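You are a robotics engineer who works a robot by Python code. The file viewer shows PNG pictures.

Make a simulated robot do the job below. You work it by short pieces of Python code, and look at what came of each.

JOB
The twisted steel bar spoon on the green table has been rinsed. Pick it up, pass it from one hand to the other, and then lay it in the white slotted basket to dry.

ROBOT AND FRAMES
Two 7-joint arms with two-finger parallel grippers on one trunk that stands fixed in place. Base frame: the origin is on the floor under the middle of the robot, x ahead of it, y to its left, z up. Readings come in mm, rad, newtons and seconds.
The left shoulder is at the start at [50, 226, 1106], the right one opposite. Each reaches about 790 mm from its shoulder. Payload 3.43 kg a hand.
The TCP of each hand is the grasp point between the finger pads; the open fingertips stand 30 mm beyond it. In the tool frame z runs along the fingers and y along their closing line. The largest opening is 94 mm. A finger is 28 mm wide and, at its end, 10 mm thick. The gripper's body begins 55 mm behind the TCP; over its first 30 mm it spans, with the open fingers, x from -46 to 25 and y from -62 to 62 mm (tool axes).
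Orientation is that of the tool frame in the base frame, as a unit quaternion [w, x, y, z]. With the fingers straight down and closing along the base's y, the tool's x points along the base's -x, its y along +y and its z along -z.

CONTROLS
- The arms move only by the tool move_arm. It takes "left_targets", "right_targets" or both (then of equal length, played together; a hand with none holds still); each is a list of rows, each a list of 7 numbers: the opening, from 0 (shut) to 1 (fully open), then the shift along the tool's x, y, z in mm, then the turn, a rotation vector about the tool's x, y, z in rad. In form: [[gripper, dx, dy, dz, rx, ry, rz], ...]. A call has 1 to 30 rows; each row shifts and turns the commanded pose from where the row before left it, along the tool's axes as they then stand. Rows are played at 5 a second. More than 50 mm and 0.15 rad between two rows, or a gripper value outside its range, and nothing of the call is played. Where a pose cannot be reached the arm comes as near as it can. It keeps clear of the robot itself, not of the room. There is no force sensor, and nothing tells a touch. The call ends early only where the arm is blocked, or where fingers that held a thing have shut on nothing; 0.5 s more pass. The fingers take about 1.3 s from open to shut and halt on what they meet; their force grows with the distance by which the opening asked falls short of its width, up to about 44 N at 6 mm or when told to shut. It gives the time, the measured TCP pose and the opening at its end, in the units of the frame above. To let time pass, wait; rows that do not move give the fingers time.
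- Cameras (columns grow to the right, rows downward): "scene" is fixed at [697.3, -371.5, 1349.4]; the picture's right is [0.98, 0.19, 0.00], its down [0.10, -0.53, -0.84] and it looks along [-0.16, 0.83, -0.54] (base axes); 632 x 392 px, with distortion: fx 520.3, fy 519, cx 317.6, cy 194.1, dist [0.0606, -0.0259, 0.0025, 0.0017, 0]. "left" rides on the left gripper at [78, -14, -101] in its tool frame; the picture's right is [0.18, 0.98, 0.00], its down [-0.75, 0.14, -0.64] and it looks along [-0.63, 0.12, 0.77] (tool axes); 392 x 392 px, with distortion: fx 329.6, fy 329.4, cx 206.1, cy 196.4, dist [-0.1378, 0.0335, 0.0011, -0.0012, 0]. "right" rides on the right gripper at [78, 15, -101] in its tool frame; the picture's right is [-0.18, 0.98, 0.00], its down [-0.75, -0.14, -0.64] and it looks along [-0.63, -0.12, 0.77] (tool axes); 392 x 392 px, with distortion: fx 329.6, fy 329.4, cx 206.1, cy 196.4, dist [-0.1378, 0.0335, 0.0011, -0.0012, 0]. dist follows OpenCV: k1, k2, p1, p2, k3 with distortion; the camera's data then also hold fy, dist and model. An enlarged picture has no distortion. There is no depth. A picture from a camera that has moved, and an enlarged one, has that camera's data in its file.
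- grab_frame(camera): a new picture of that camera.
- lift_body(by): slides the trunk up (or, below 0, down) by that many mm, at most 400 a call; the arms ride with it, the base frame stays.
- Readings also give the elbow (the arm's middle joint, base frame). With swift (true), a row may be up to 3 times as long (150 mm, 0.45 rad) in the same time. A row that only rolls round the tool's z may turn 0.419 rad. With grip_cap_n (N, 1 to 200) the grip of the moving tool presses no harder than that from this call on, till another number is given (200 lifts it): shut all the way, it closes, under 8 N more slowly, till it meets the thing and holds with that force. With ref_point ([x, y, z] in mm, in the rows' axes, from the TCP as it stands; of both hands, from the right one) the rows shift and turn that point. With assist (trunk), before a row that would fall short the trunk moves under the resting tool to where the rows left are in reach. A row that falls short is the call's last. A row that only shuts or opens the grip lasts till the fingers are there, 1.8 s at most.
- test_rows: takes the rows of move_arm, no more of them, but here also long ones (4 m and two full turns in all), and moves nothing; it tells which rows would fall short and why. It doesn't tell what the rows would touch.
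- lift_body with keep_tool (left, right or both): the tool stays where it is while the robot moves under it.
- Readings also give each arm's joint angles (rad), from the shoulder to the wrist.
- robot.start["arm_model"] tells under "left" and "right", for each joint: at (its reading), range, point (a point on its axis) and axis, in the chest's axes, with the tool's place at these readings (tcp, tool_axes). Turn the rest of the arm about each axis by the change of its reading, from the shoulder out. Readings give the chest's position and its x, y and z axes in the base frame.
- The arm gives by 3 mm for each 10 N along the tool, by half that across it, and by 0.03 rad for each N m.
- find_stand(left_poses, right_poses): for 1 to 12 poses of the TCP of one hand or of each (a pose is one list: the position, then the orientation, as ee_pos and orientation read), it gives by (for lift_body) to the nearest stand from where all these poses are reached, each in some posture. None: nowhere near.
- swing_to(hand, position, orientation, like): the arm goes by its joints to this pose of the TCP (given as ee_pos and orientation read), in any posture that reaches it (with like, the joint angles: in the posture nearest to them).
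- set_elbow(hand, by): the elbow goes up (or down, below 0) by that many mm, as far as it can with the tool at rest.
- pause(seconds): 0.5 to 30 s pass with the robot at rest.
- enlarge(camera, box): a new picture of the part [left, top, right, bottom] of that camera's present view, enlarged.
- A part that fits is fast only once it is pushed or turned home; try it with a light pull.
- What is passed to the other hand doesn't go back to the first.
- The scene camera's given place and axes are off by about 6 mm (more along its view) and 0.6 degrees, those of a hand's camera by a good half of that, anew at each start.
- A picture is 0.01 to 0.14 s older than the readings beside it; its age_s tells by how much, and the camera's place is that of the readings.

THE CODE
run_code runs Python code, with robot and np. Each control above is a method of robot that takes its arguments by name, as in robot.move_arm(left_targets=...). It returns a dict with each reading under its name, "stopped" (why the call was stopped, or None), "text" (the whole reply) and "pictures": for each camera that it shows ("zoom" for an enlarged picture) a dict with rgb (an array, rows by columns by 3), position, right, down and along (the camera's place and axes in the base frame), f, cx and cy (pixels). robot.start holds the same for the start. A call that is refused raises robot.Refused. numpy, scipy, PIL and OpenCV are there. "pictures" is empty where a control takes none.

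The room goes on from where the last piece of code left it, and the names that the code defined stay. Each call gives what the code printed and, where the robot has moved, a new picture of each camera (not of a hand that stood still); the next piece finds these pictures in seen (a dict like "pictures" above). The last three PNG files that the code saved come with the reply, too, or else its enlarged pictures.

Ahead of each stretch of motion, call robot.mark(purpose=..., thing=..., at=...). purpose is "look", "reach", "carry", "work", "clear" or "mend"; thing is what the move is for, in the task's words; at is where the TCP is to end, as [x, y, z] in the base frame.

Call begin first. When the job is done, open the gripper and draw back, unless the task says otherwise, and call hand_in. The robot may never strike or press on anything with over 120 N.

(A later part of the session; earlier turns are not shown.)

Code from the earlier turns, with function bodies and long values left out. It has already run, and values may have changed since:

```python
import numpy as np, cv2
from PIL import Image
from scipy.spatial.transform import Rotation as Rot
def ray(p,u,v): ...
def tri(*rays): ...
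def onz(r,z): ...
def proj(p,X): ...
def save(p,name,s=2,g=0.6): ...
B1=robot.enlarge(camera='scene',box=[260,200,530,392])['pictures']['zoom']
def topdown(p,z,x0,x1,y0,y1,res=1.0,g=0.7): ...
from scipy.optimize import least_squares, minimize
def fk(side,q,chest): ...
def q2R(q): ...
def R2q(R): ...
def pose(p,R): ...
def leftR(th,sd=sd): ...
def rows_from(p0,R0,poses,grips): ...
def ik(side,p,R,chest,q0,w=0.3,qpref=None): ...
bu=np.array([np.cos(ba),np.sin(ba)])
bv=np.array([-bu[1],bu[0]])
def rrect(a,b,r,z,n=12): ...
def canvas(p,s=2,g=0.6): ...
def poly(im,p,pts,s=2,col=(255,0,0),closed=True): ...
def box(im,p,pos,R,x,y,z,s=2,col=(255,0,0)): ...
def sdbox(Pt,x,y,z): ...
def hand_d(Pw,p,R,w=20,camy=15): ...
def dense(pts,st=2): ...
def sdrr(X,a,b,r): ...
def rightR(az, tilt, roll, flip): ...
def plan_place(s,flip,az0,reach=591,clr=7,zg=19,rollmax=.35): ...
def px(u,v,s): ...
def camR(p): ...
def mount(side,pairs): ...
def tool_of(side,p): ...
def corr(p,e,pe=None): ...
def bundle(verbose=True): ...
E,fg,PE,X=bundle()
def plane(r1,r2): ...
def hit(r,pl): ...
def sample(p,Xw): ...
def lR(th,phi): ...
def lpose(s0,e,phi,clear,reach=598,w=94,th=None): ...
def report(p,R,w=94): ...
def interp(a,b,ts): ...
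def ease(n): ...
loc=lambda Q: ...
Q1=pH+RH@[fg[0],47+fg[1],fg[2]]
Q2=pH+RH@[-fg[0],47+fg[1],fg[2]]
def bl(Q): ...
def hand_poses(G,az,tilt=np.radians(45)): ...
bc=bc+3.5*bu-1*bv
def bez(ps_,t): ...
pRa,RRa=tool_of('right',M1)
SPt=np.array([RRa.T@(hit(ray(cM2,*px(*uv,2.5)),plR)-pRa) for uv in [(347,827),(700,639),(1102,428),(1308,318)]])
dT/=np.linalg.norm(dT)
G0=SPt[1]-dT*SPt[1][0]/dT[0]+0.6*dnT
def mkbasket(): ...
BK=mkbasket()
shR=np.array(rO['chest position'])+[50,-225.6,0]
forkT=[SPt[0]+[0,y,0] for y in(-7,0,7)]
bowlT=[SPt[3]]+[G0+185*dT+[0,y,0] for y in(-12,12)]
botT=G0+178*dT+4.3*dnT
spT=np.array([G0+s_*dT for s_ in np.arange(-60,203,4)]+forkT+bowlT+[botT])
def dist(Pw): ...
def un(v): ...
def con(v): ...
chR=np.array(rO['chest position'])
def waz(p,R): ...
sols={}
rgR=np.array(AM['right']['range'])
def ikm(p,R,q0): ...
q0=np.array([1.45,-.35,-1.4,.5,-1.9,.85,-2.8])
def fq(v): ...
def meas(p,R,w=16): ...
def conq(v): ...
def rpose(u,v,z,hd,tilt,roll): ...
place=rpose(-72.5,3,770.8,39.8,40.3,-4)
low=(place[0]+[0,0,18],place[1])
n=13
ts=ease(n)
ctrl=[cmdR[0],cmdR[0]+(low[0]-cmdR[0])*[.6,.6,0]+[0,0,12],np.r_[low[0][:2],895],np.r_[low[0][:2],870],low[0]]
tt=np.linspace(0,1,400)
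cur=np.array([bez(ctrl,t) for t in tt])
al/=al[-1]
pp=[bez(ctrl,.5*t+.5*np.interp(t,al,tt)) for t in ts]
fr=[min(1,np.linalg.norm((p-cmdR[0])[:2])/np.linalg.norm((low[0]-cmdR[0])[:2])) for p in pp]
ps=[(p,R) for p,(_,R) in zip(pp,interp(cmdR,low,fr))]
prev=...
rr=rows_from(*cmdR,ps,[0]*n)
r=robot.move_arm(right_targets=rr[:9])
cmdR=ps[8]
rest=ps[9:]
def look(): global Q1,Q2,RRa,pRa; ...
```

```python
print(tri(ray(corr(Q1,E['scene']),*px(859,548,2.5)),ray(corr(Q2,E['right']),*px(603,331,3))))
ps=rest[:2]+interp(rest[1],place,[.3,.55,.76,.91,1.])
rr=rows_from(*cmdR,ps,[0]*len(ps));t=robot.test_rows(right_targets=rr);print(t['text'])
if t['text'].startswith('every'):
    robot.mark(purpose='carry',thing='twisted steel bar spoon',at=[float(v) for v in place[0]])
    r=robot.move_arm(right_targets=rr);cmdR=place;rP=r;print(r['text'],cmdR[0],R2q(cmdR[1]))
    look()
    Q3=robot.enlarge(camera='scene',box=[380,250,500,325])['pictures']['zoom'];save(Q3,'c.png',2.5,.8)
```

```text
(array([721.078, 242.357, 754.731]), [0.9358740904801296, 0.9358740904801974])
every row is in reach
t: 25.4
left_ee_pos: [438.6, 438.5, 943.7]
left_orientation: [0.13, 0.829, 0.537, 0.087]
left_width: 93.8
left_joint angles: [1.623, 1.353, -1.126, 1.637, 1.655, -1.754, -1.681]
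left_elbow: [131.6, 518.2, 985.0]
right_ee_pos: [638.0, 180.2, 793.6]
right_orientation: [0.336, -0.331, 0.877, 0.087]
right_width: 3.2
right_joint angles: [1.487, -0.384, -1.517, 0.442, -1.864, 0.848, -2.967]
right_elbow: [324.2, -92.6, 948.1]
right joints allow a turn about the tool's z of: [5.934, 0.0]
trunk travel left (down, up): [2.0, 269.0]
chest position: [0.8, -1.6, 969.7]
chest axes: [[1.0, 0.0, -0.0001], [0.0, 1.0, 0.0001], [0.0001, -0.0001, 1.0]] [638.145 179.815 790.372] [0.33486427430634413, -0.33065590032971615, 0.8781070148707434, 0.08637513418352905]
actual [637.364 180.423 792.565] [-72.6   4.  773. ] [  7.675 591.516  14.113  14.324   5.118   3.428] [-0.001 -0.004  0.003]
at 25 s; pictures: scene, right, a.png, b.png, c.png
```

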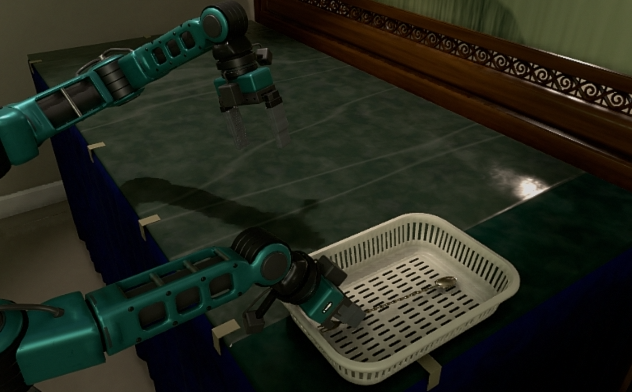

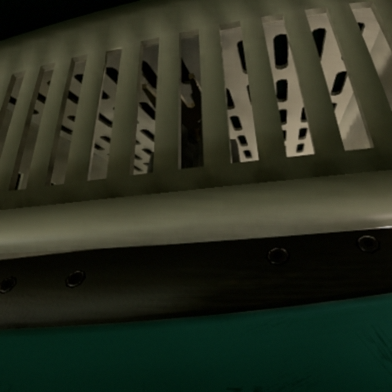

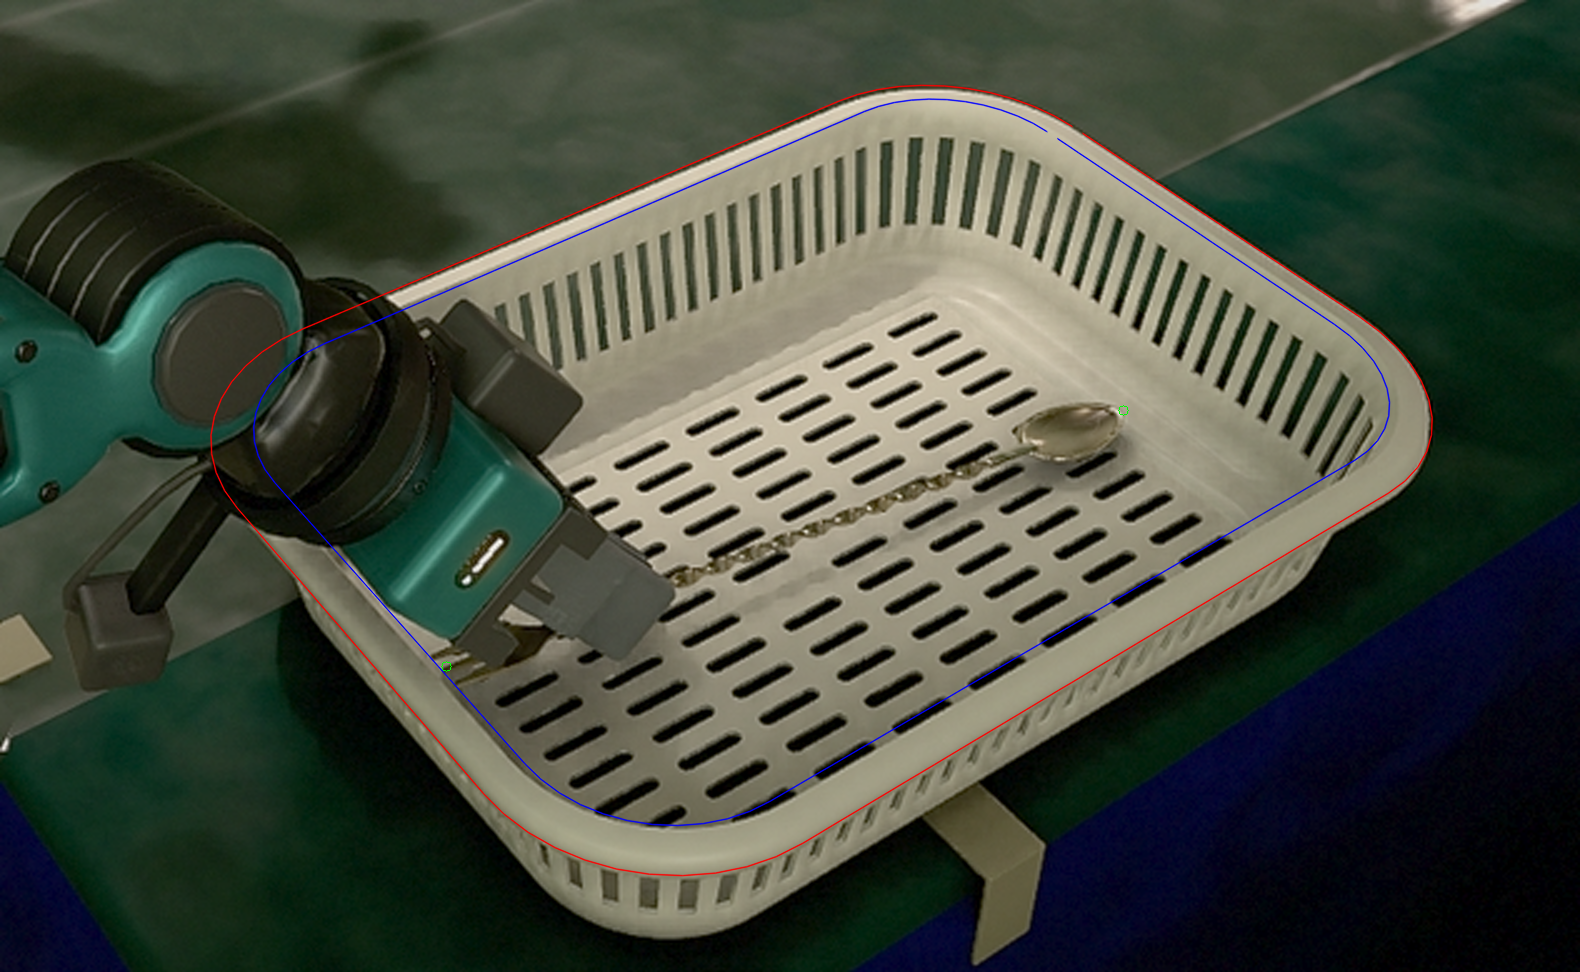

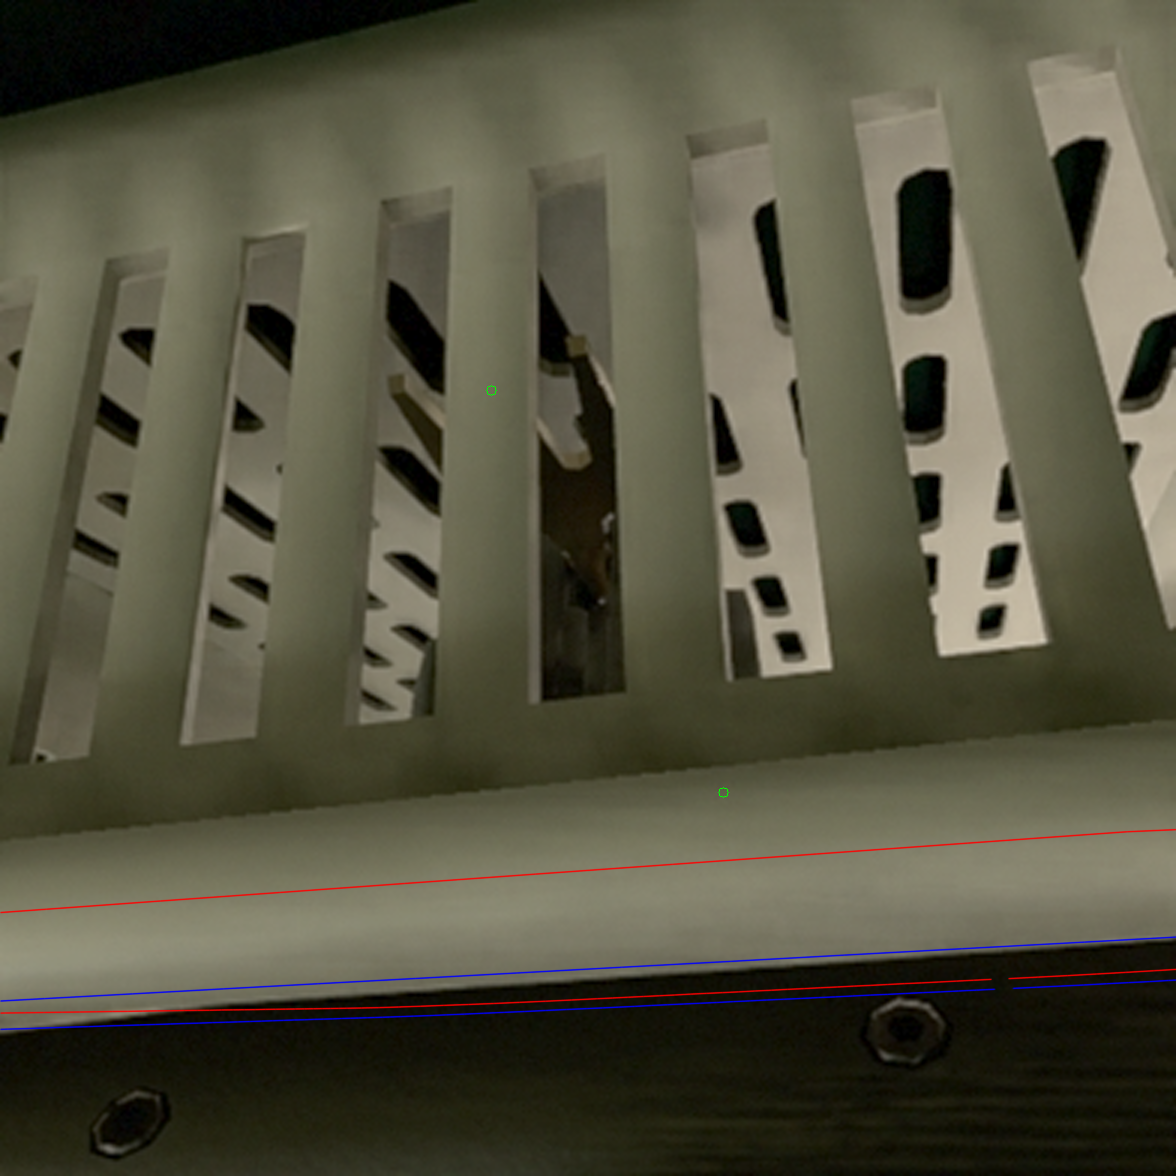

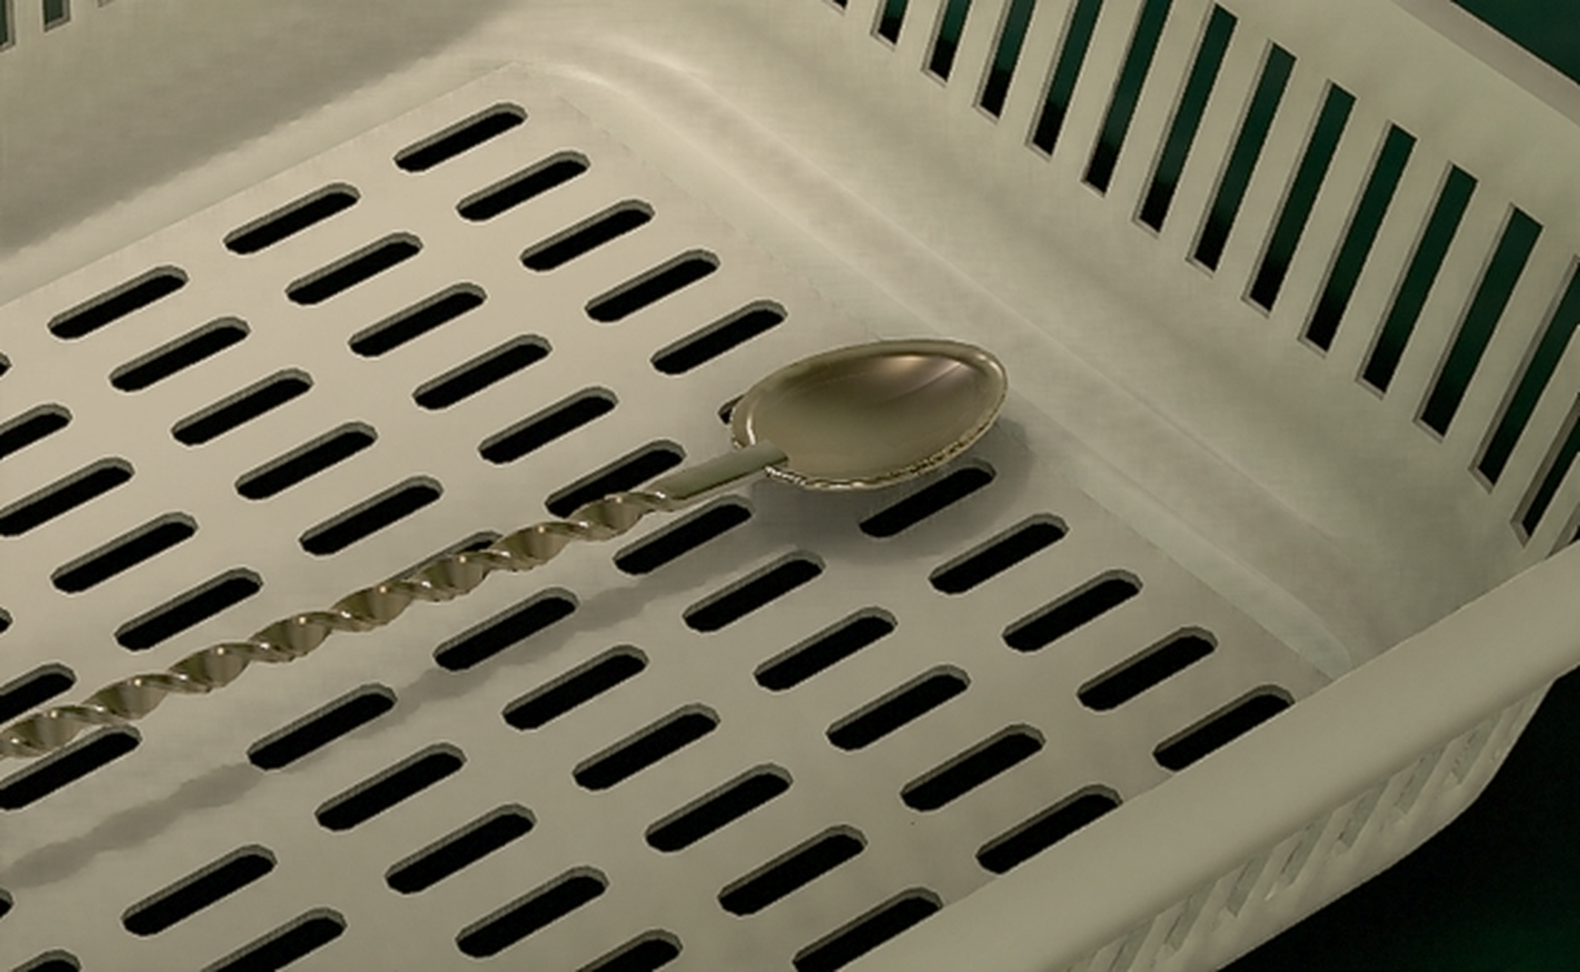

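```python
fin=(cmdR[0]+[0.3,0.3,-3.0],cmdR[1])
robot.mark(purpose='carry',thing='twisted steel bar spoon',at=[float(v) for v in fin[0]])
r=robot.move_arm(right_targets=rows_from(*cmdR,[fin],[0]));cmdR=fin;print(r['right_ee_pos'],r['right_width'],r['stopped'])
if r['stopped'] is None:
    robot.mark(purpose='clear',thing='twisted steel bar spoon',at=[float(v) for v in fin[0]])
    r=robot.move_arm(right_targets=[[.22,0,0,0,0,0,0]]);print(r['text'])
look()
Q3=robot.enlarge(camera='scene',box=[300,255,470,360])['pictures']['zoom'];save(Q3,'c.png',2.5,.7)
```

```text
[637.9, 182.0, 788.7] 3.2 None
t: 26.6
left_ee_pos: [438.6, 438.5, 943.7]
left_orientation: [0.13, 0.829, 0.537, 0.087]
left_width: 93.8
left_joint angles: [1.623, 1.353, -1.126, 1.637, 1.655, -1.754, -1.681]
left_elbow: [131.6, 518.2, 985.0]
right_ee_pos: [637.9, 182.0, 788.8]
right_orientation: [0.336, -0.331, 0.877, 0.087]
right_width: 21.5
right_joint angles: [1.48, -0.396, -1.515, 0.417, -1.861, 0.84, -2.983]
right_elbow: [323.4, -90.8, 947.3]
right joints allow a turn about the tool's z of: [5.934, 0.0]
trunk travel left (down, up): [2.0, 269.0]
chest position: [0.7, -1.5, 969.7]
chest axes: [[1.0, 0.0, 0.0], [0.0, 1.0, 0.0], [0.0, 0.0, 1.0]]
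actual [638.66  180.834 788.679] [-71.4   3.3 769.2] [  6.077 593.027  14.195  13.187   1.235  -0.434] [-0.001 -0.004  0.003]
at 27 s; pictures: scene, right, a.png, b.png, c.png
```

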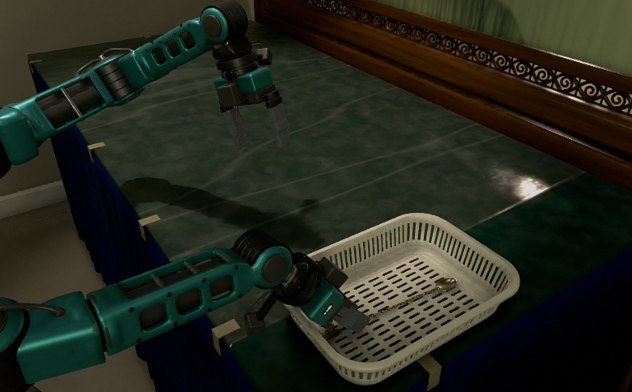

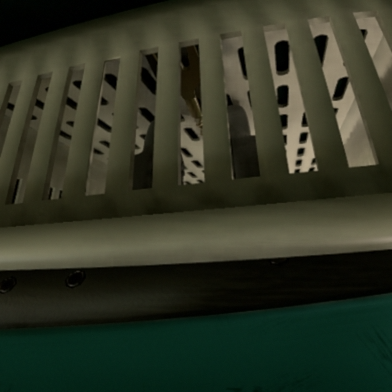

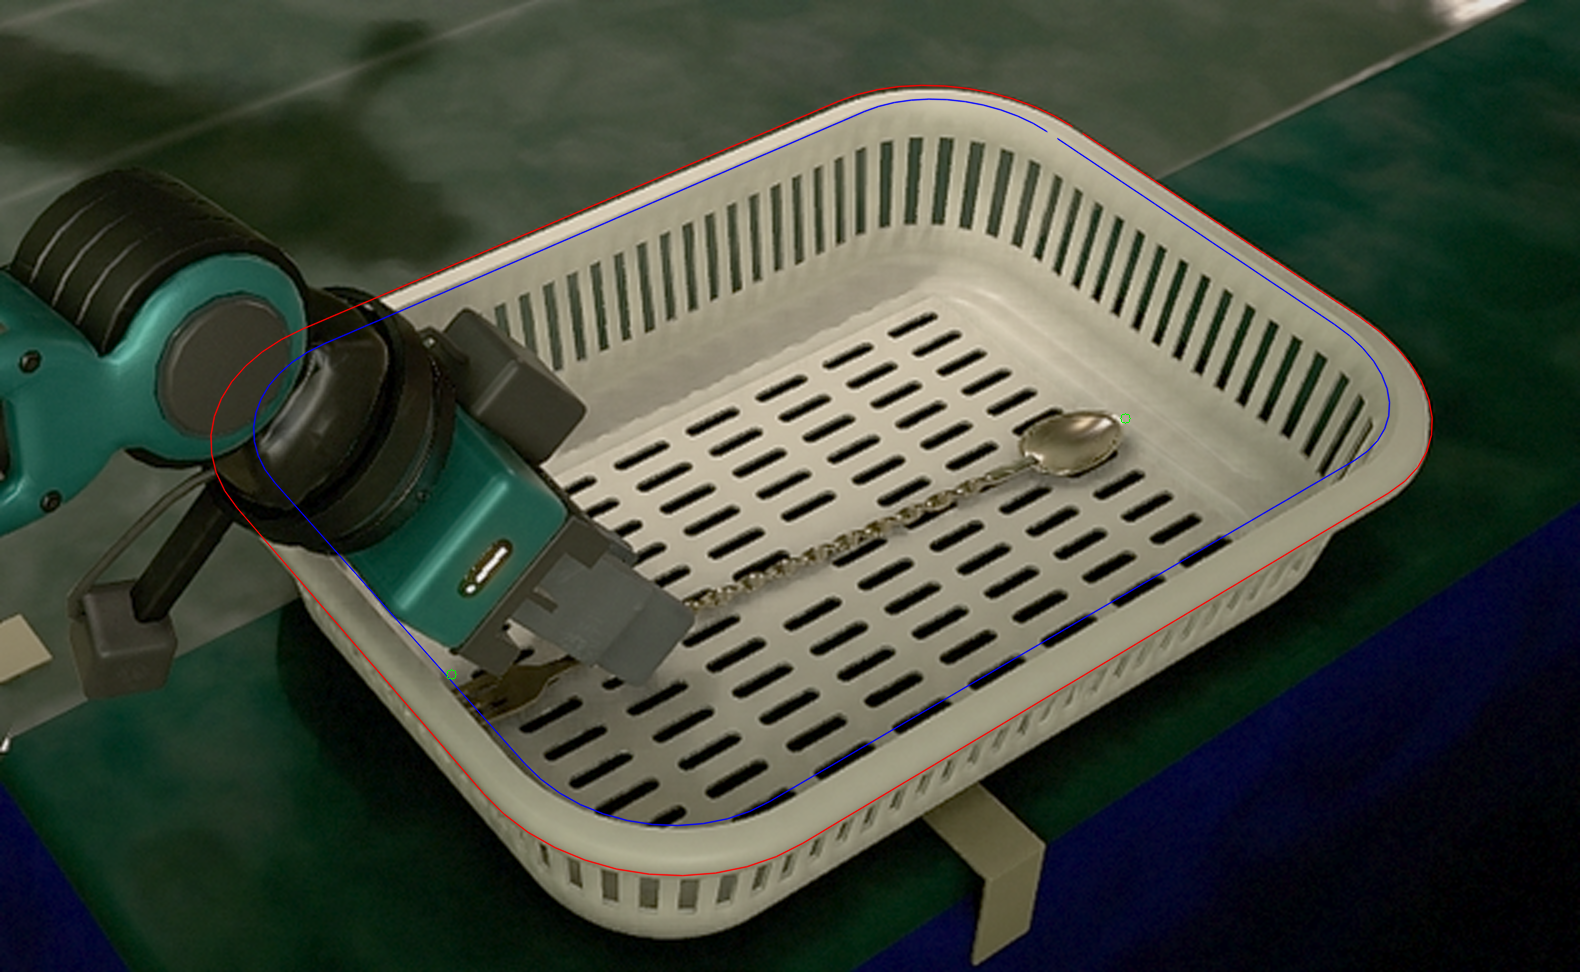

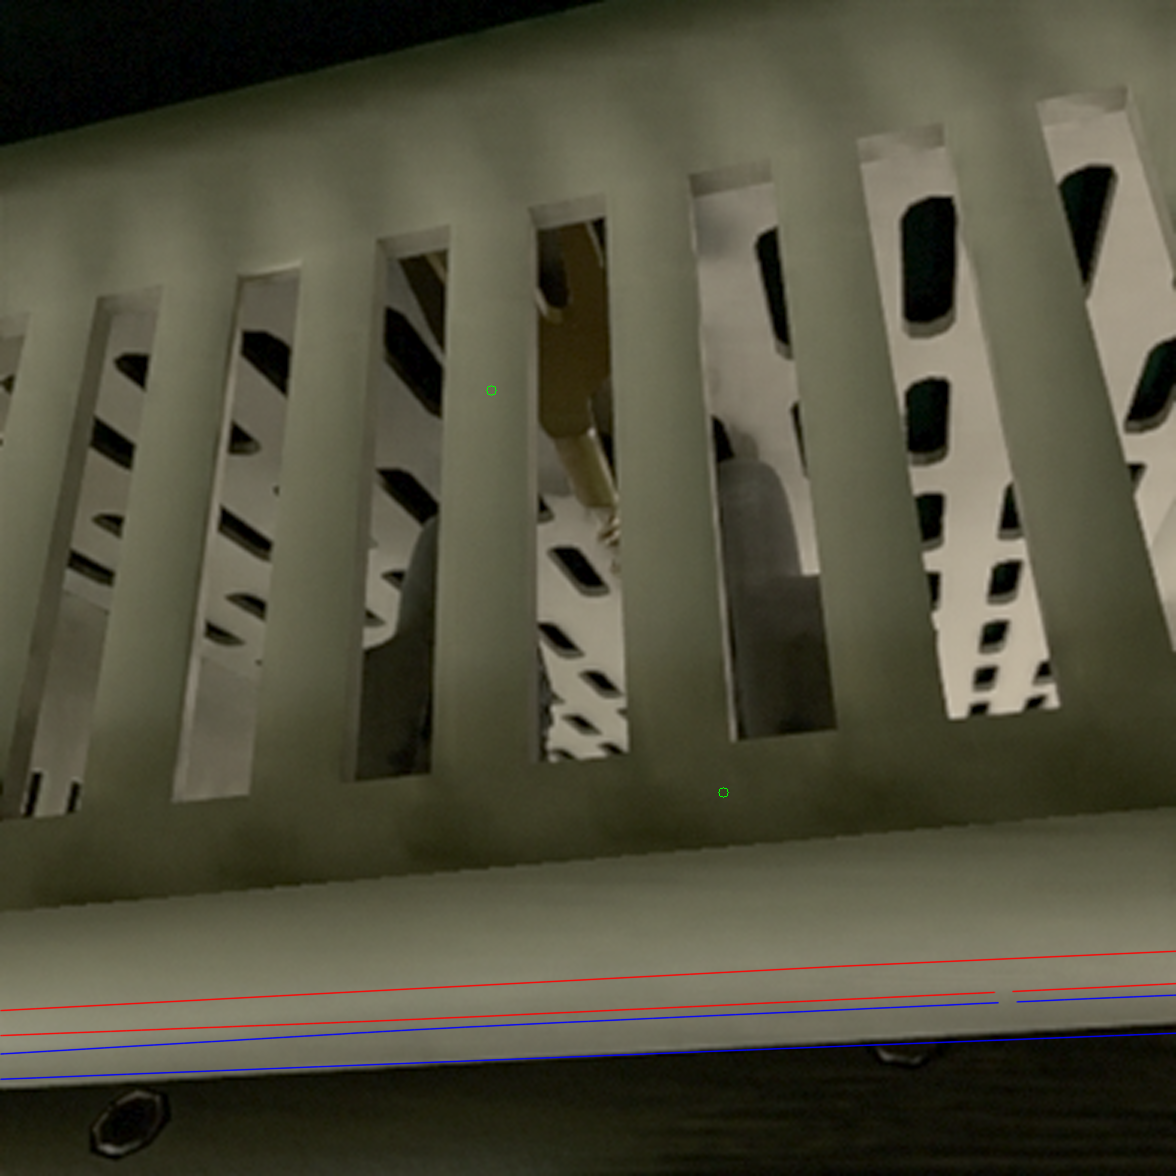

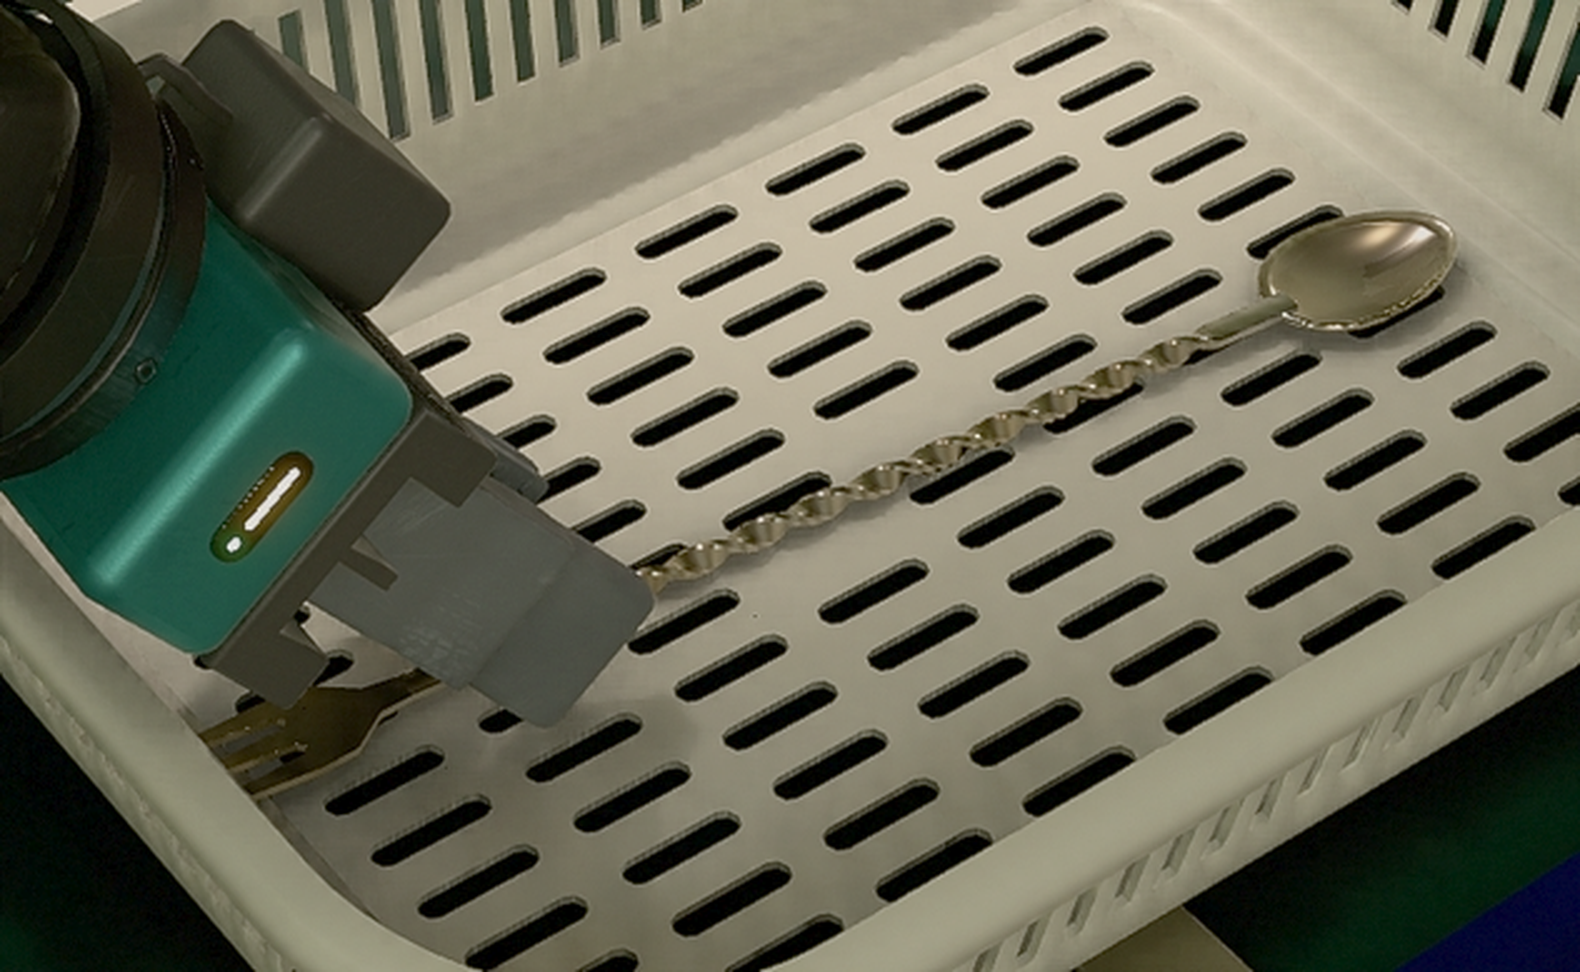

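```python
end=(np.array([500,70,935.]),rightR(np.radians(33),np.radians(33),0,0))
n=10;ts=ease(n)
ctrl=[cmdR[0],cmdR[0]+[0,0,55],cmdR[0]+[-25,-25,125],end[0]]
ps=[(bez(ctrl,t),R) for t,(_,R) in zip(ts,interp(cmdR,end,ts**2))]
gs=[.22,.28,.38,.5,.62,.74,.86,1,1,1]
cl=[hand_d(BK,p,R,94*g_).min().round(1) for (p,R),g_ in zip(ps,gs)];print(cl)
rr=rows_from(*cmdR,ps,gs);t=robot.test_rows(right_targets=rr);print(t['text'],np.linalg.norm(np.array(rr)[:,1:4],axis=1).round())
if t['text'].startswith('every') and min(cl)>7:
    robot.mark(purpose='clear',thing='twisted steel bar spoon',at=[float(v) for v in end[0]])
    r=robot.move_arm(right_targets=rr);cmdR=end;print(r['text'])
    Bf=robot.enlarge(camera='scene',box=[260,200,530,392])['pictures']['zoom'];save(Bf,'a.png',2,.8)
    print('basket shift px',cv2.phaseCorrelate(B1['rgb'].mean(2),Bf['rgb'].mean(2)))
```

```text
[np.float64(11.2), np.float64(20.8), np.float64(33.8), np.float64(40.8), np.float64(42.0), np.float64(41.3), np.float64(52.3), np.float64(70.5), np.float64(94.0), np.float64(112.3)]
every row is in reach [11. 15. 19. 23. 27. 30. 33. 35. 33. 26.]
t: 29.1
left_ee_pos: [438.6, 438.6, 943.6]
left_orientation: [0.131, 0.829, 0.537, 0.086]
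left_width: 93.8
left_joint angles: [1.625, 1.353, -1.124, 1.635, 1.655, -1.756, -1.681]
left_elbow: [133.7, 517.7, 981.6]
right_ee_pos: [500.6, 71.7, 936.9]
right_orientation: [0.274, -0.274, 0.918, 0.082]
right_width: 93.8
right_joint angles: [1.772, 0.195, -1.408, 1.557, -1.796, 1.37, -2.321]
right_elbow: [345.6, -265.7, 1031.6]
right joints allow a turn about the tool's z of: [5.76, -0.698]
trunk travel left (down, up): [2.0, 269.0]
chest position: [0.0, -0.8, 970.8]
chest axes: [[1.0, 0.0, -0.0001], [0.0, 1.0, -0.0001], [0.0001, 0.0001, 1.0]]
basket shift px ((0.012188165426778141, -0.010317151146608694), 0.8818492295228194)
at 29 s; pictures: scene, right, a.png
```

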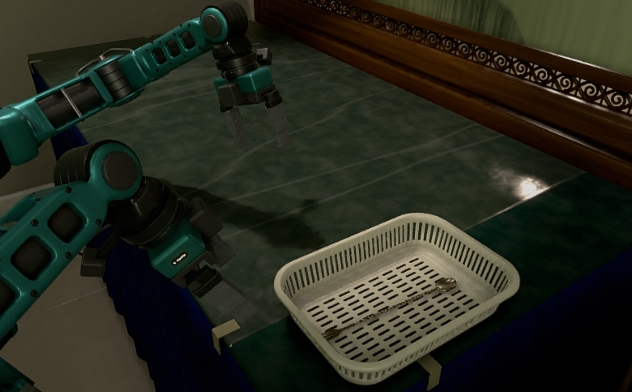

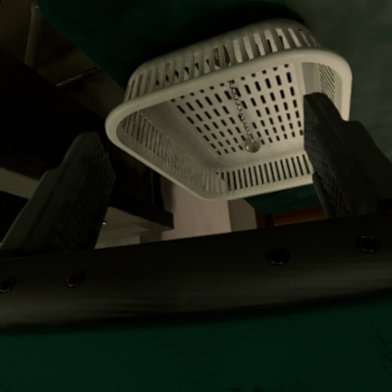

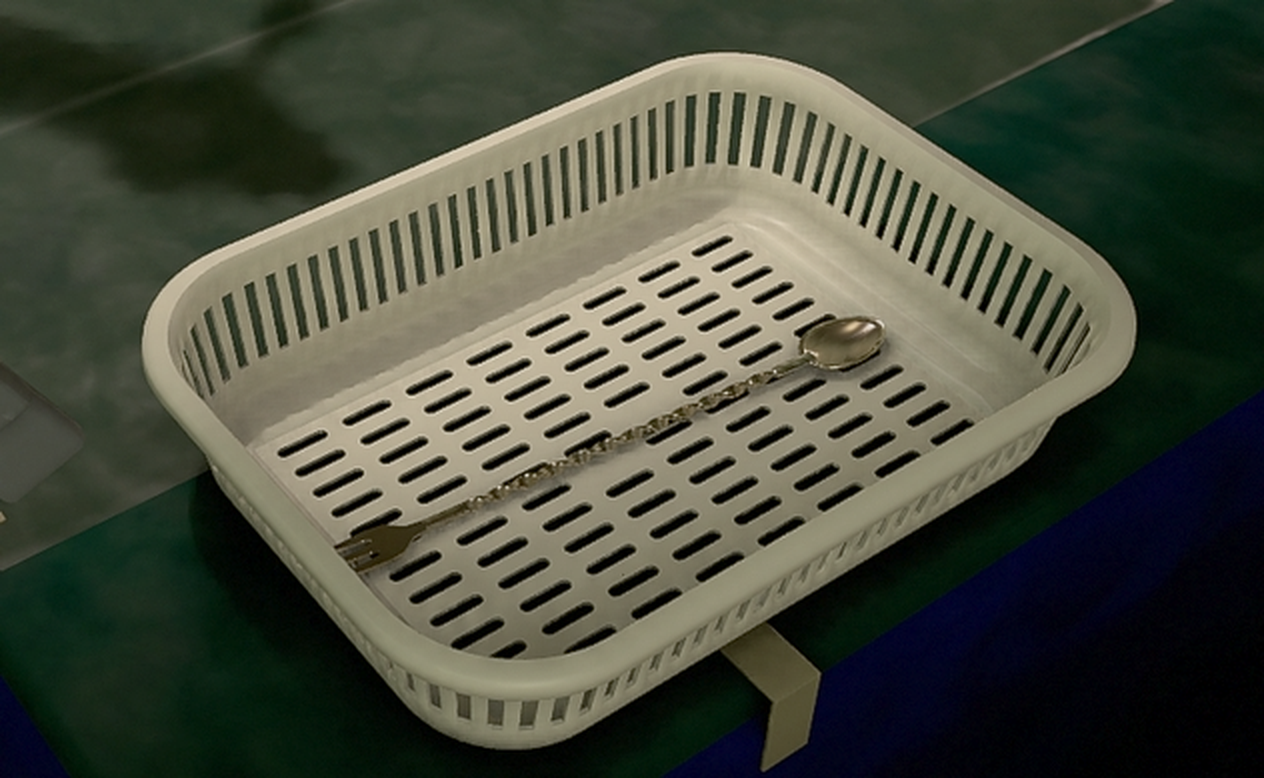

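Request:
hand_in()

```text
Handed in.
```

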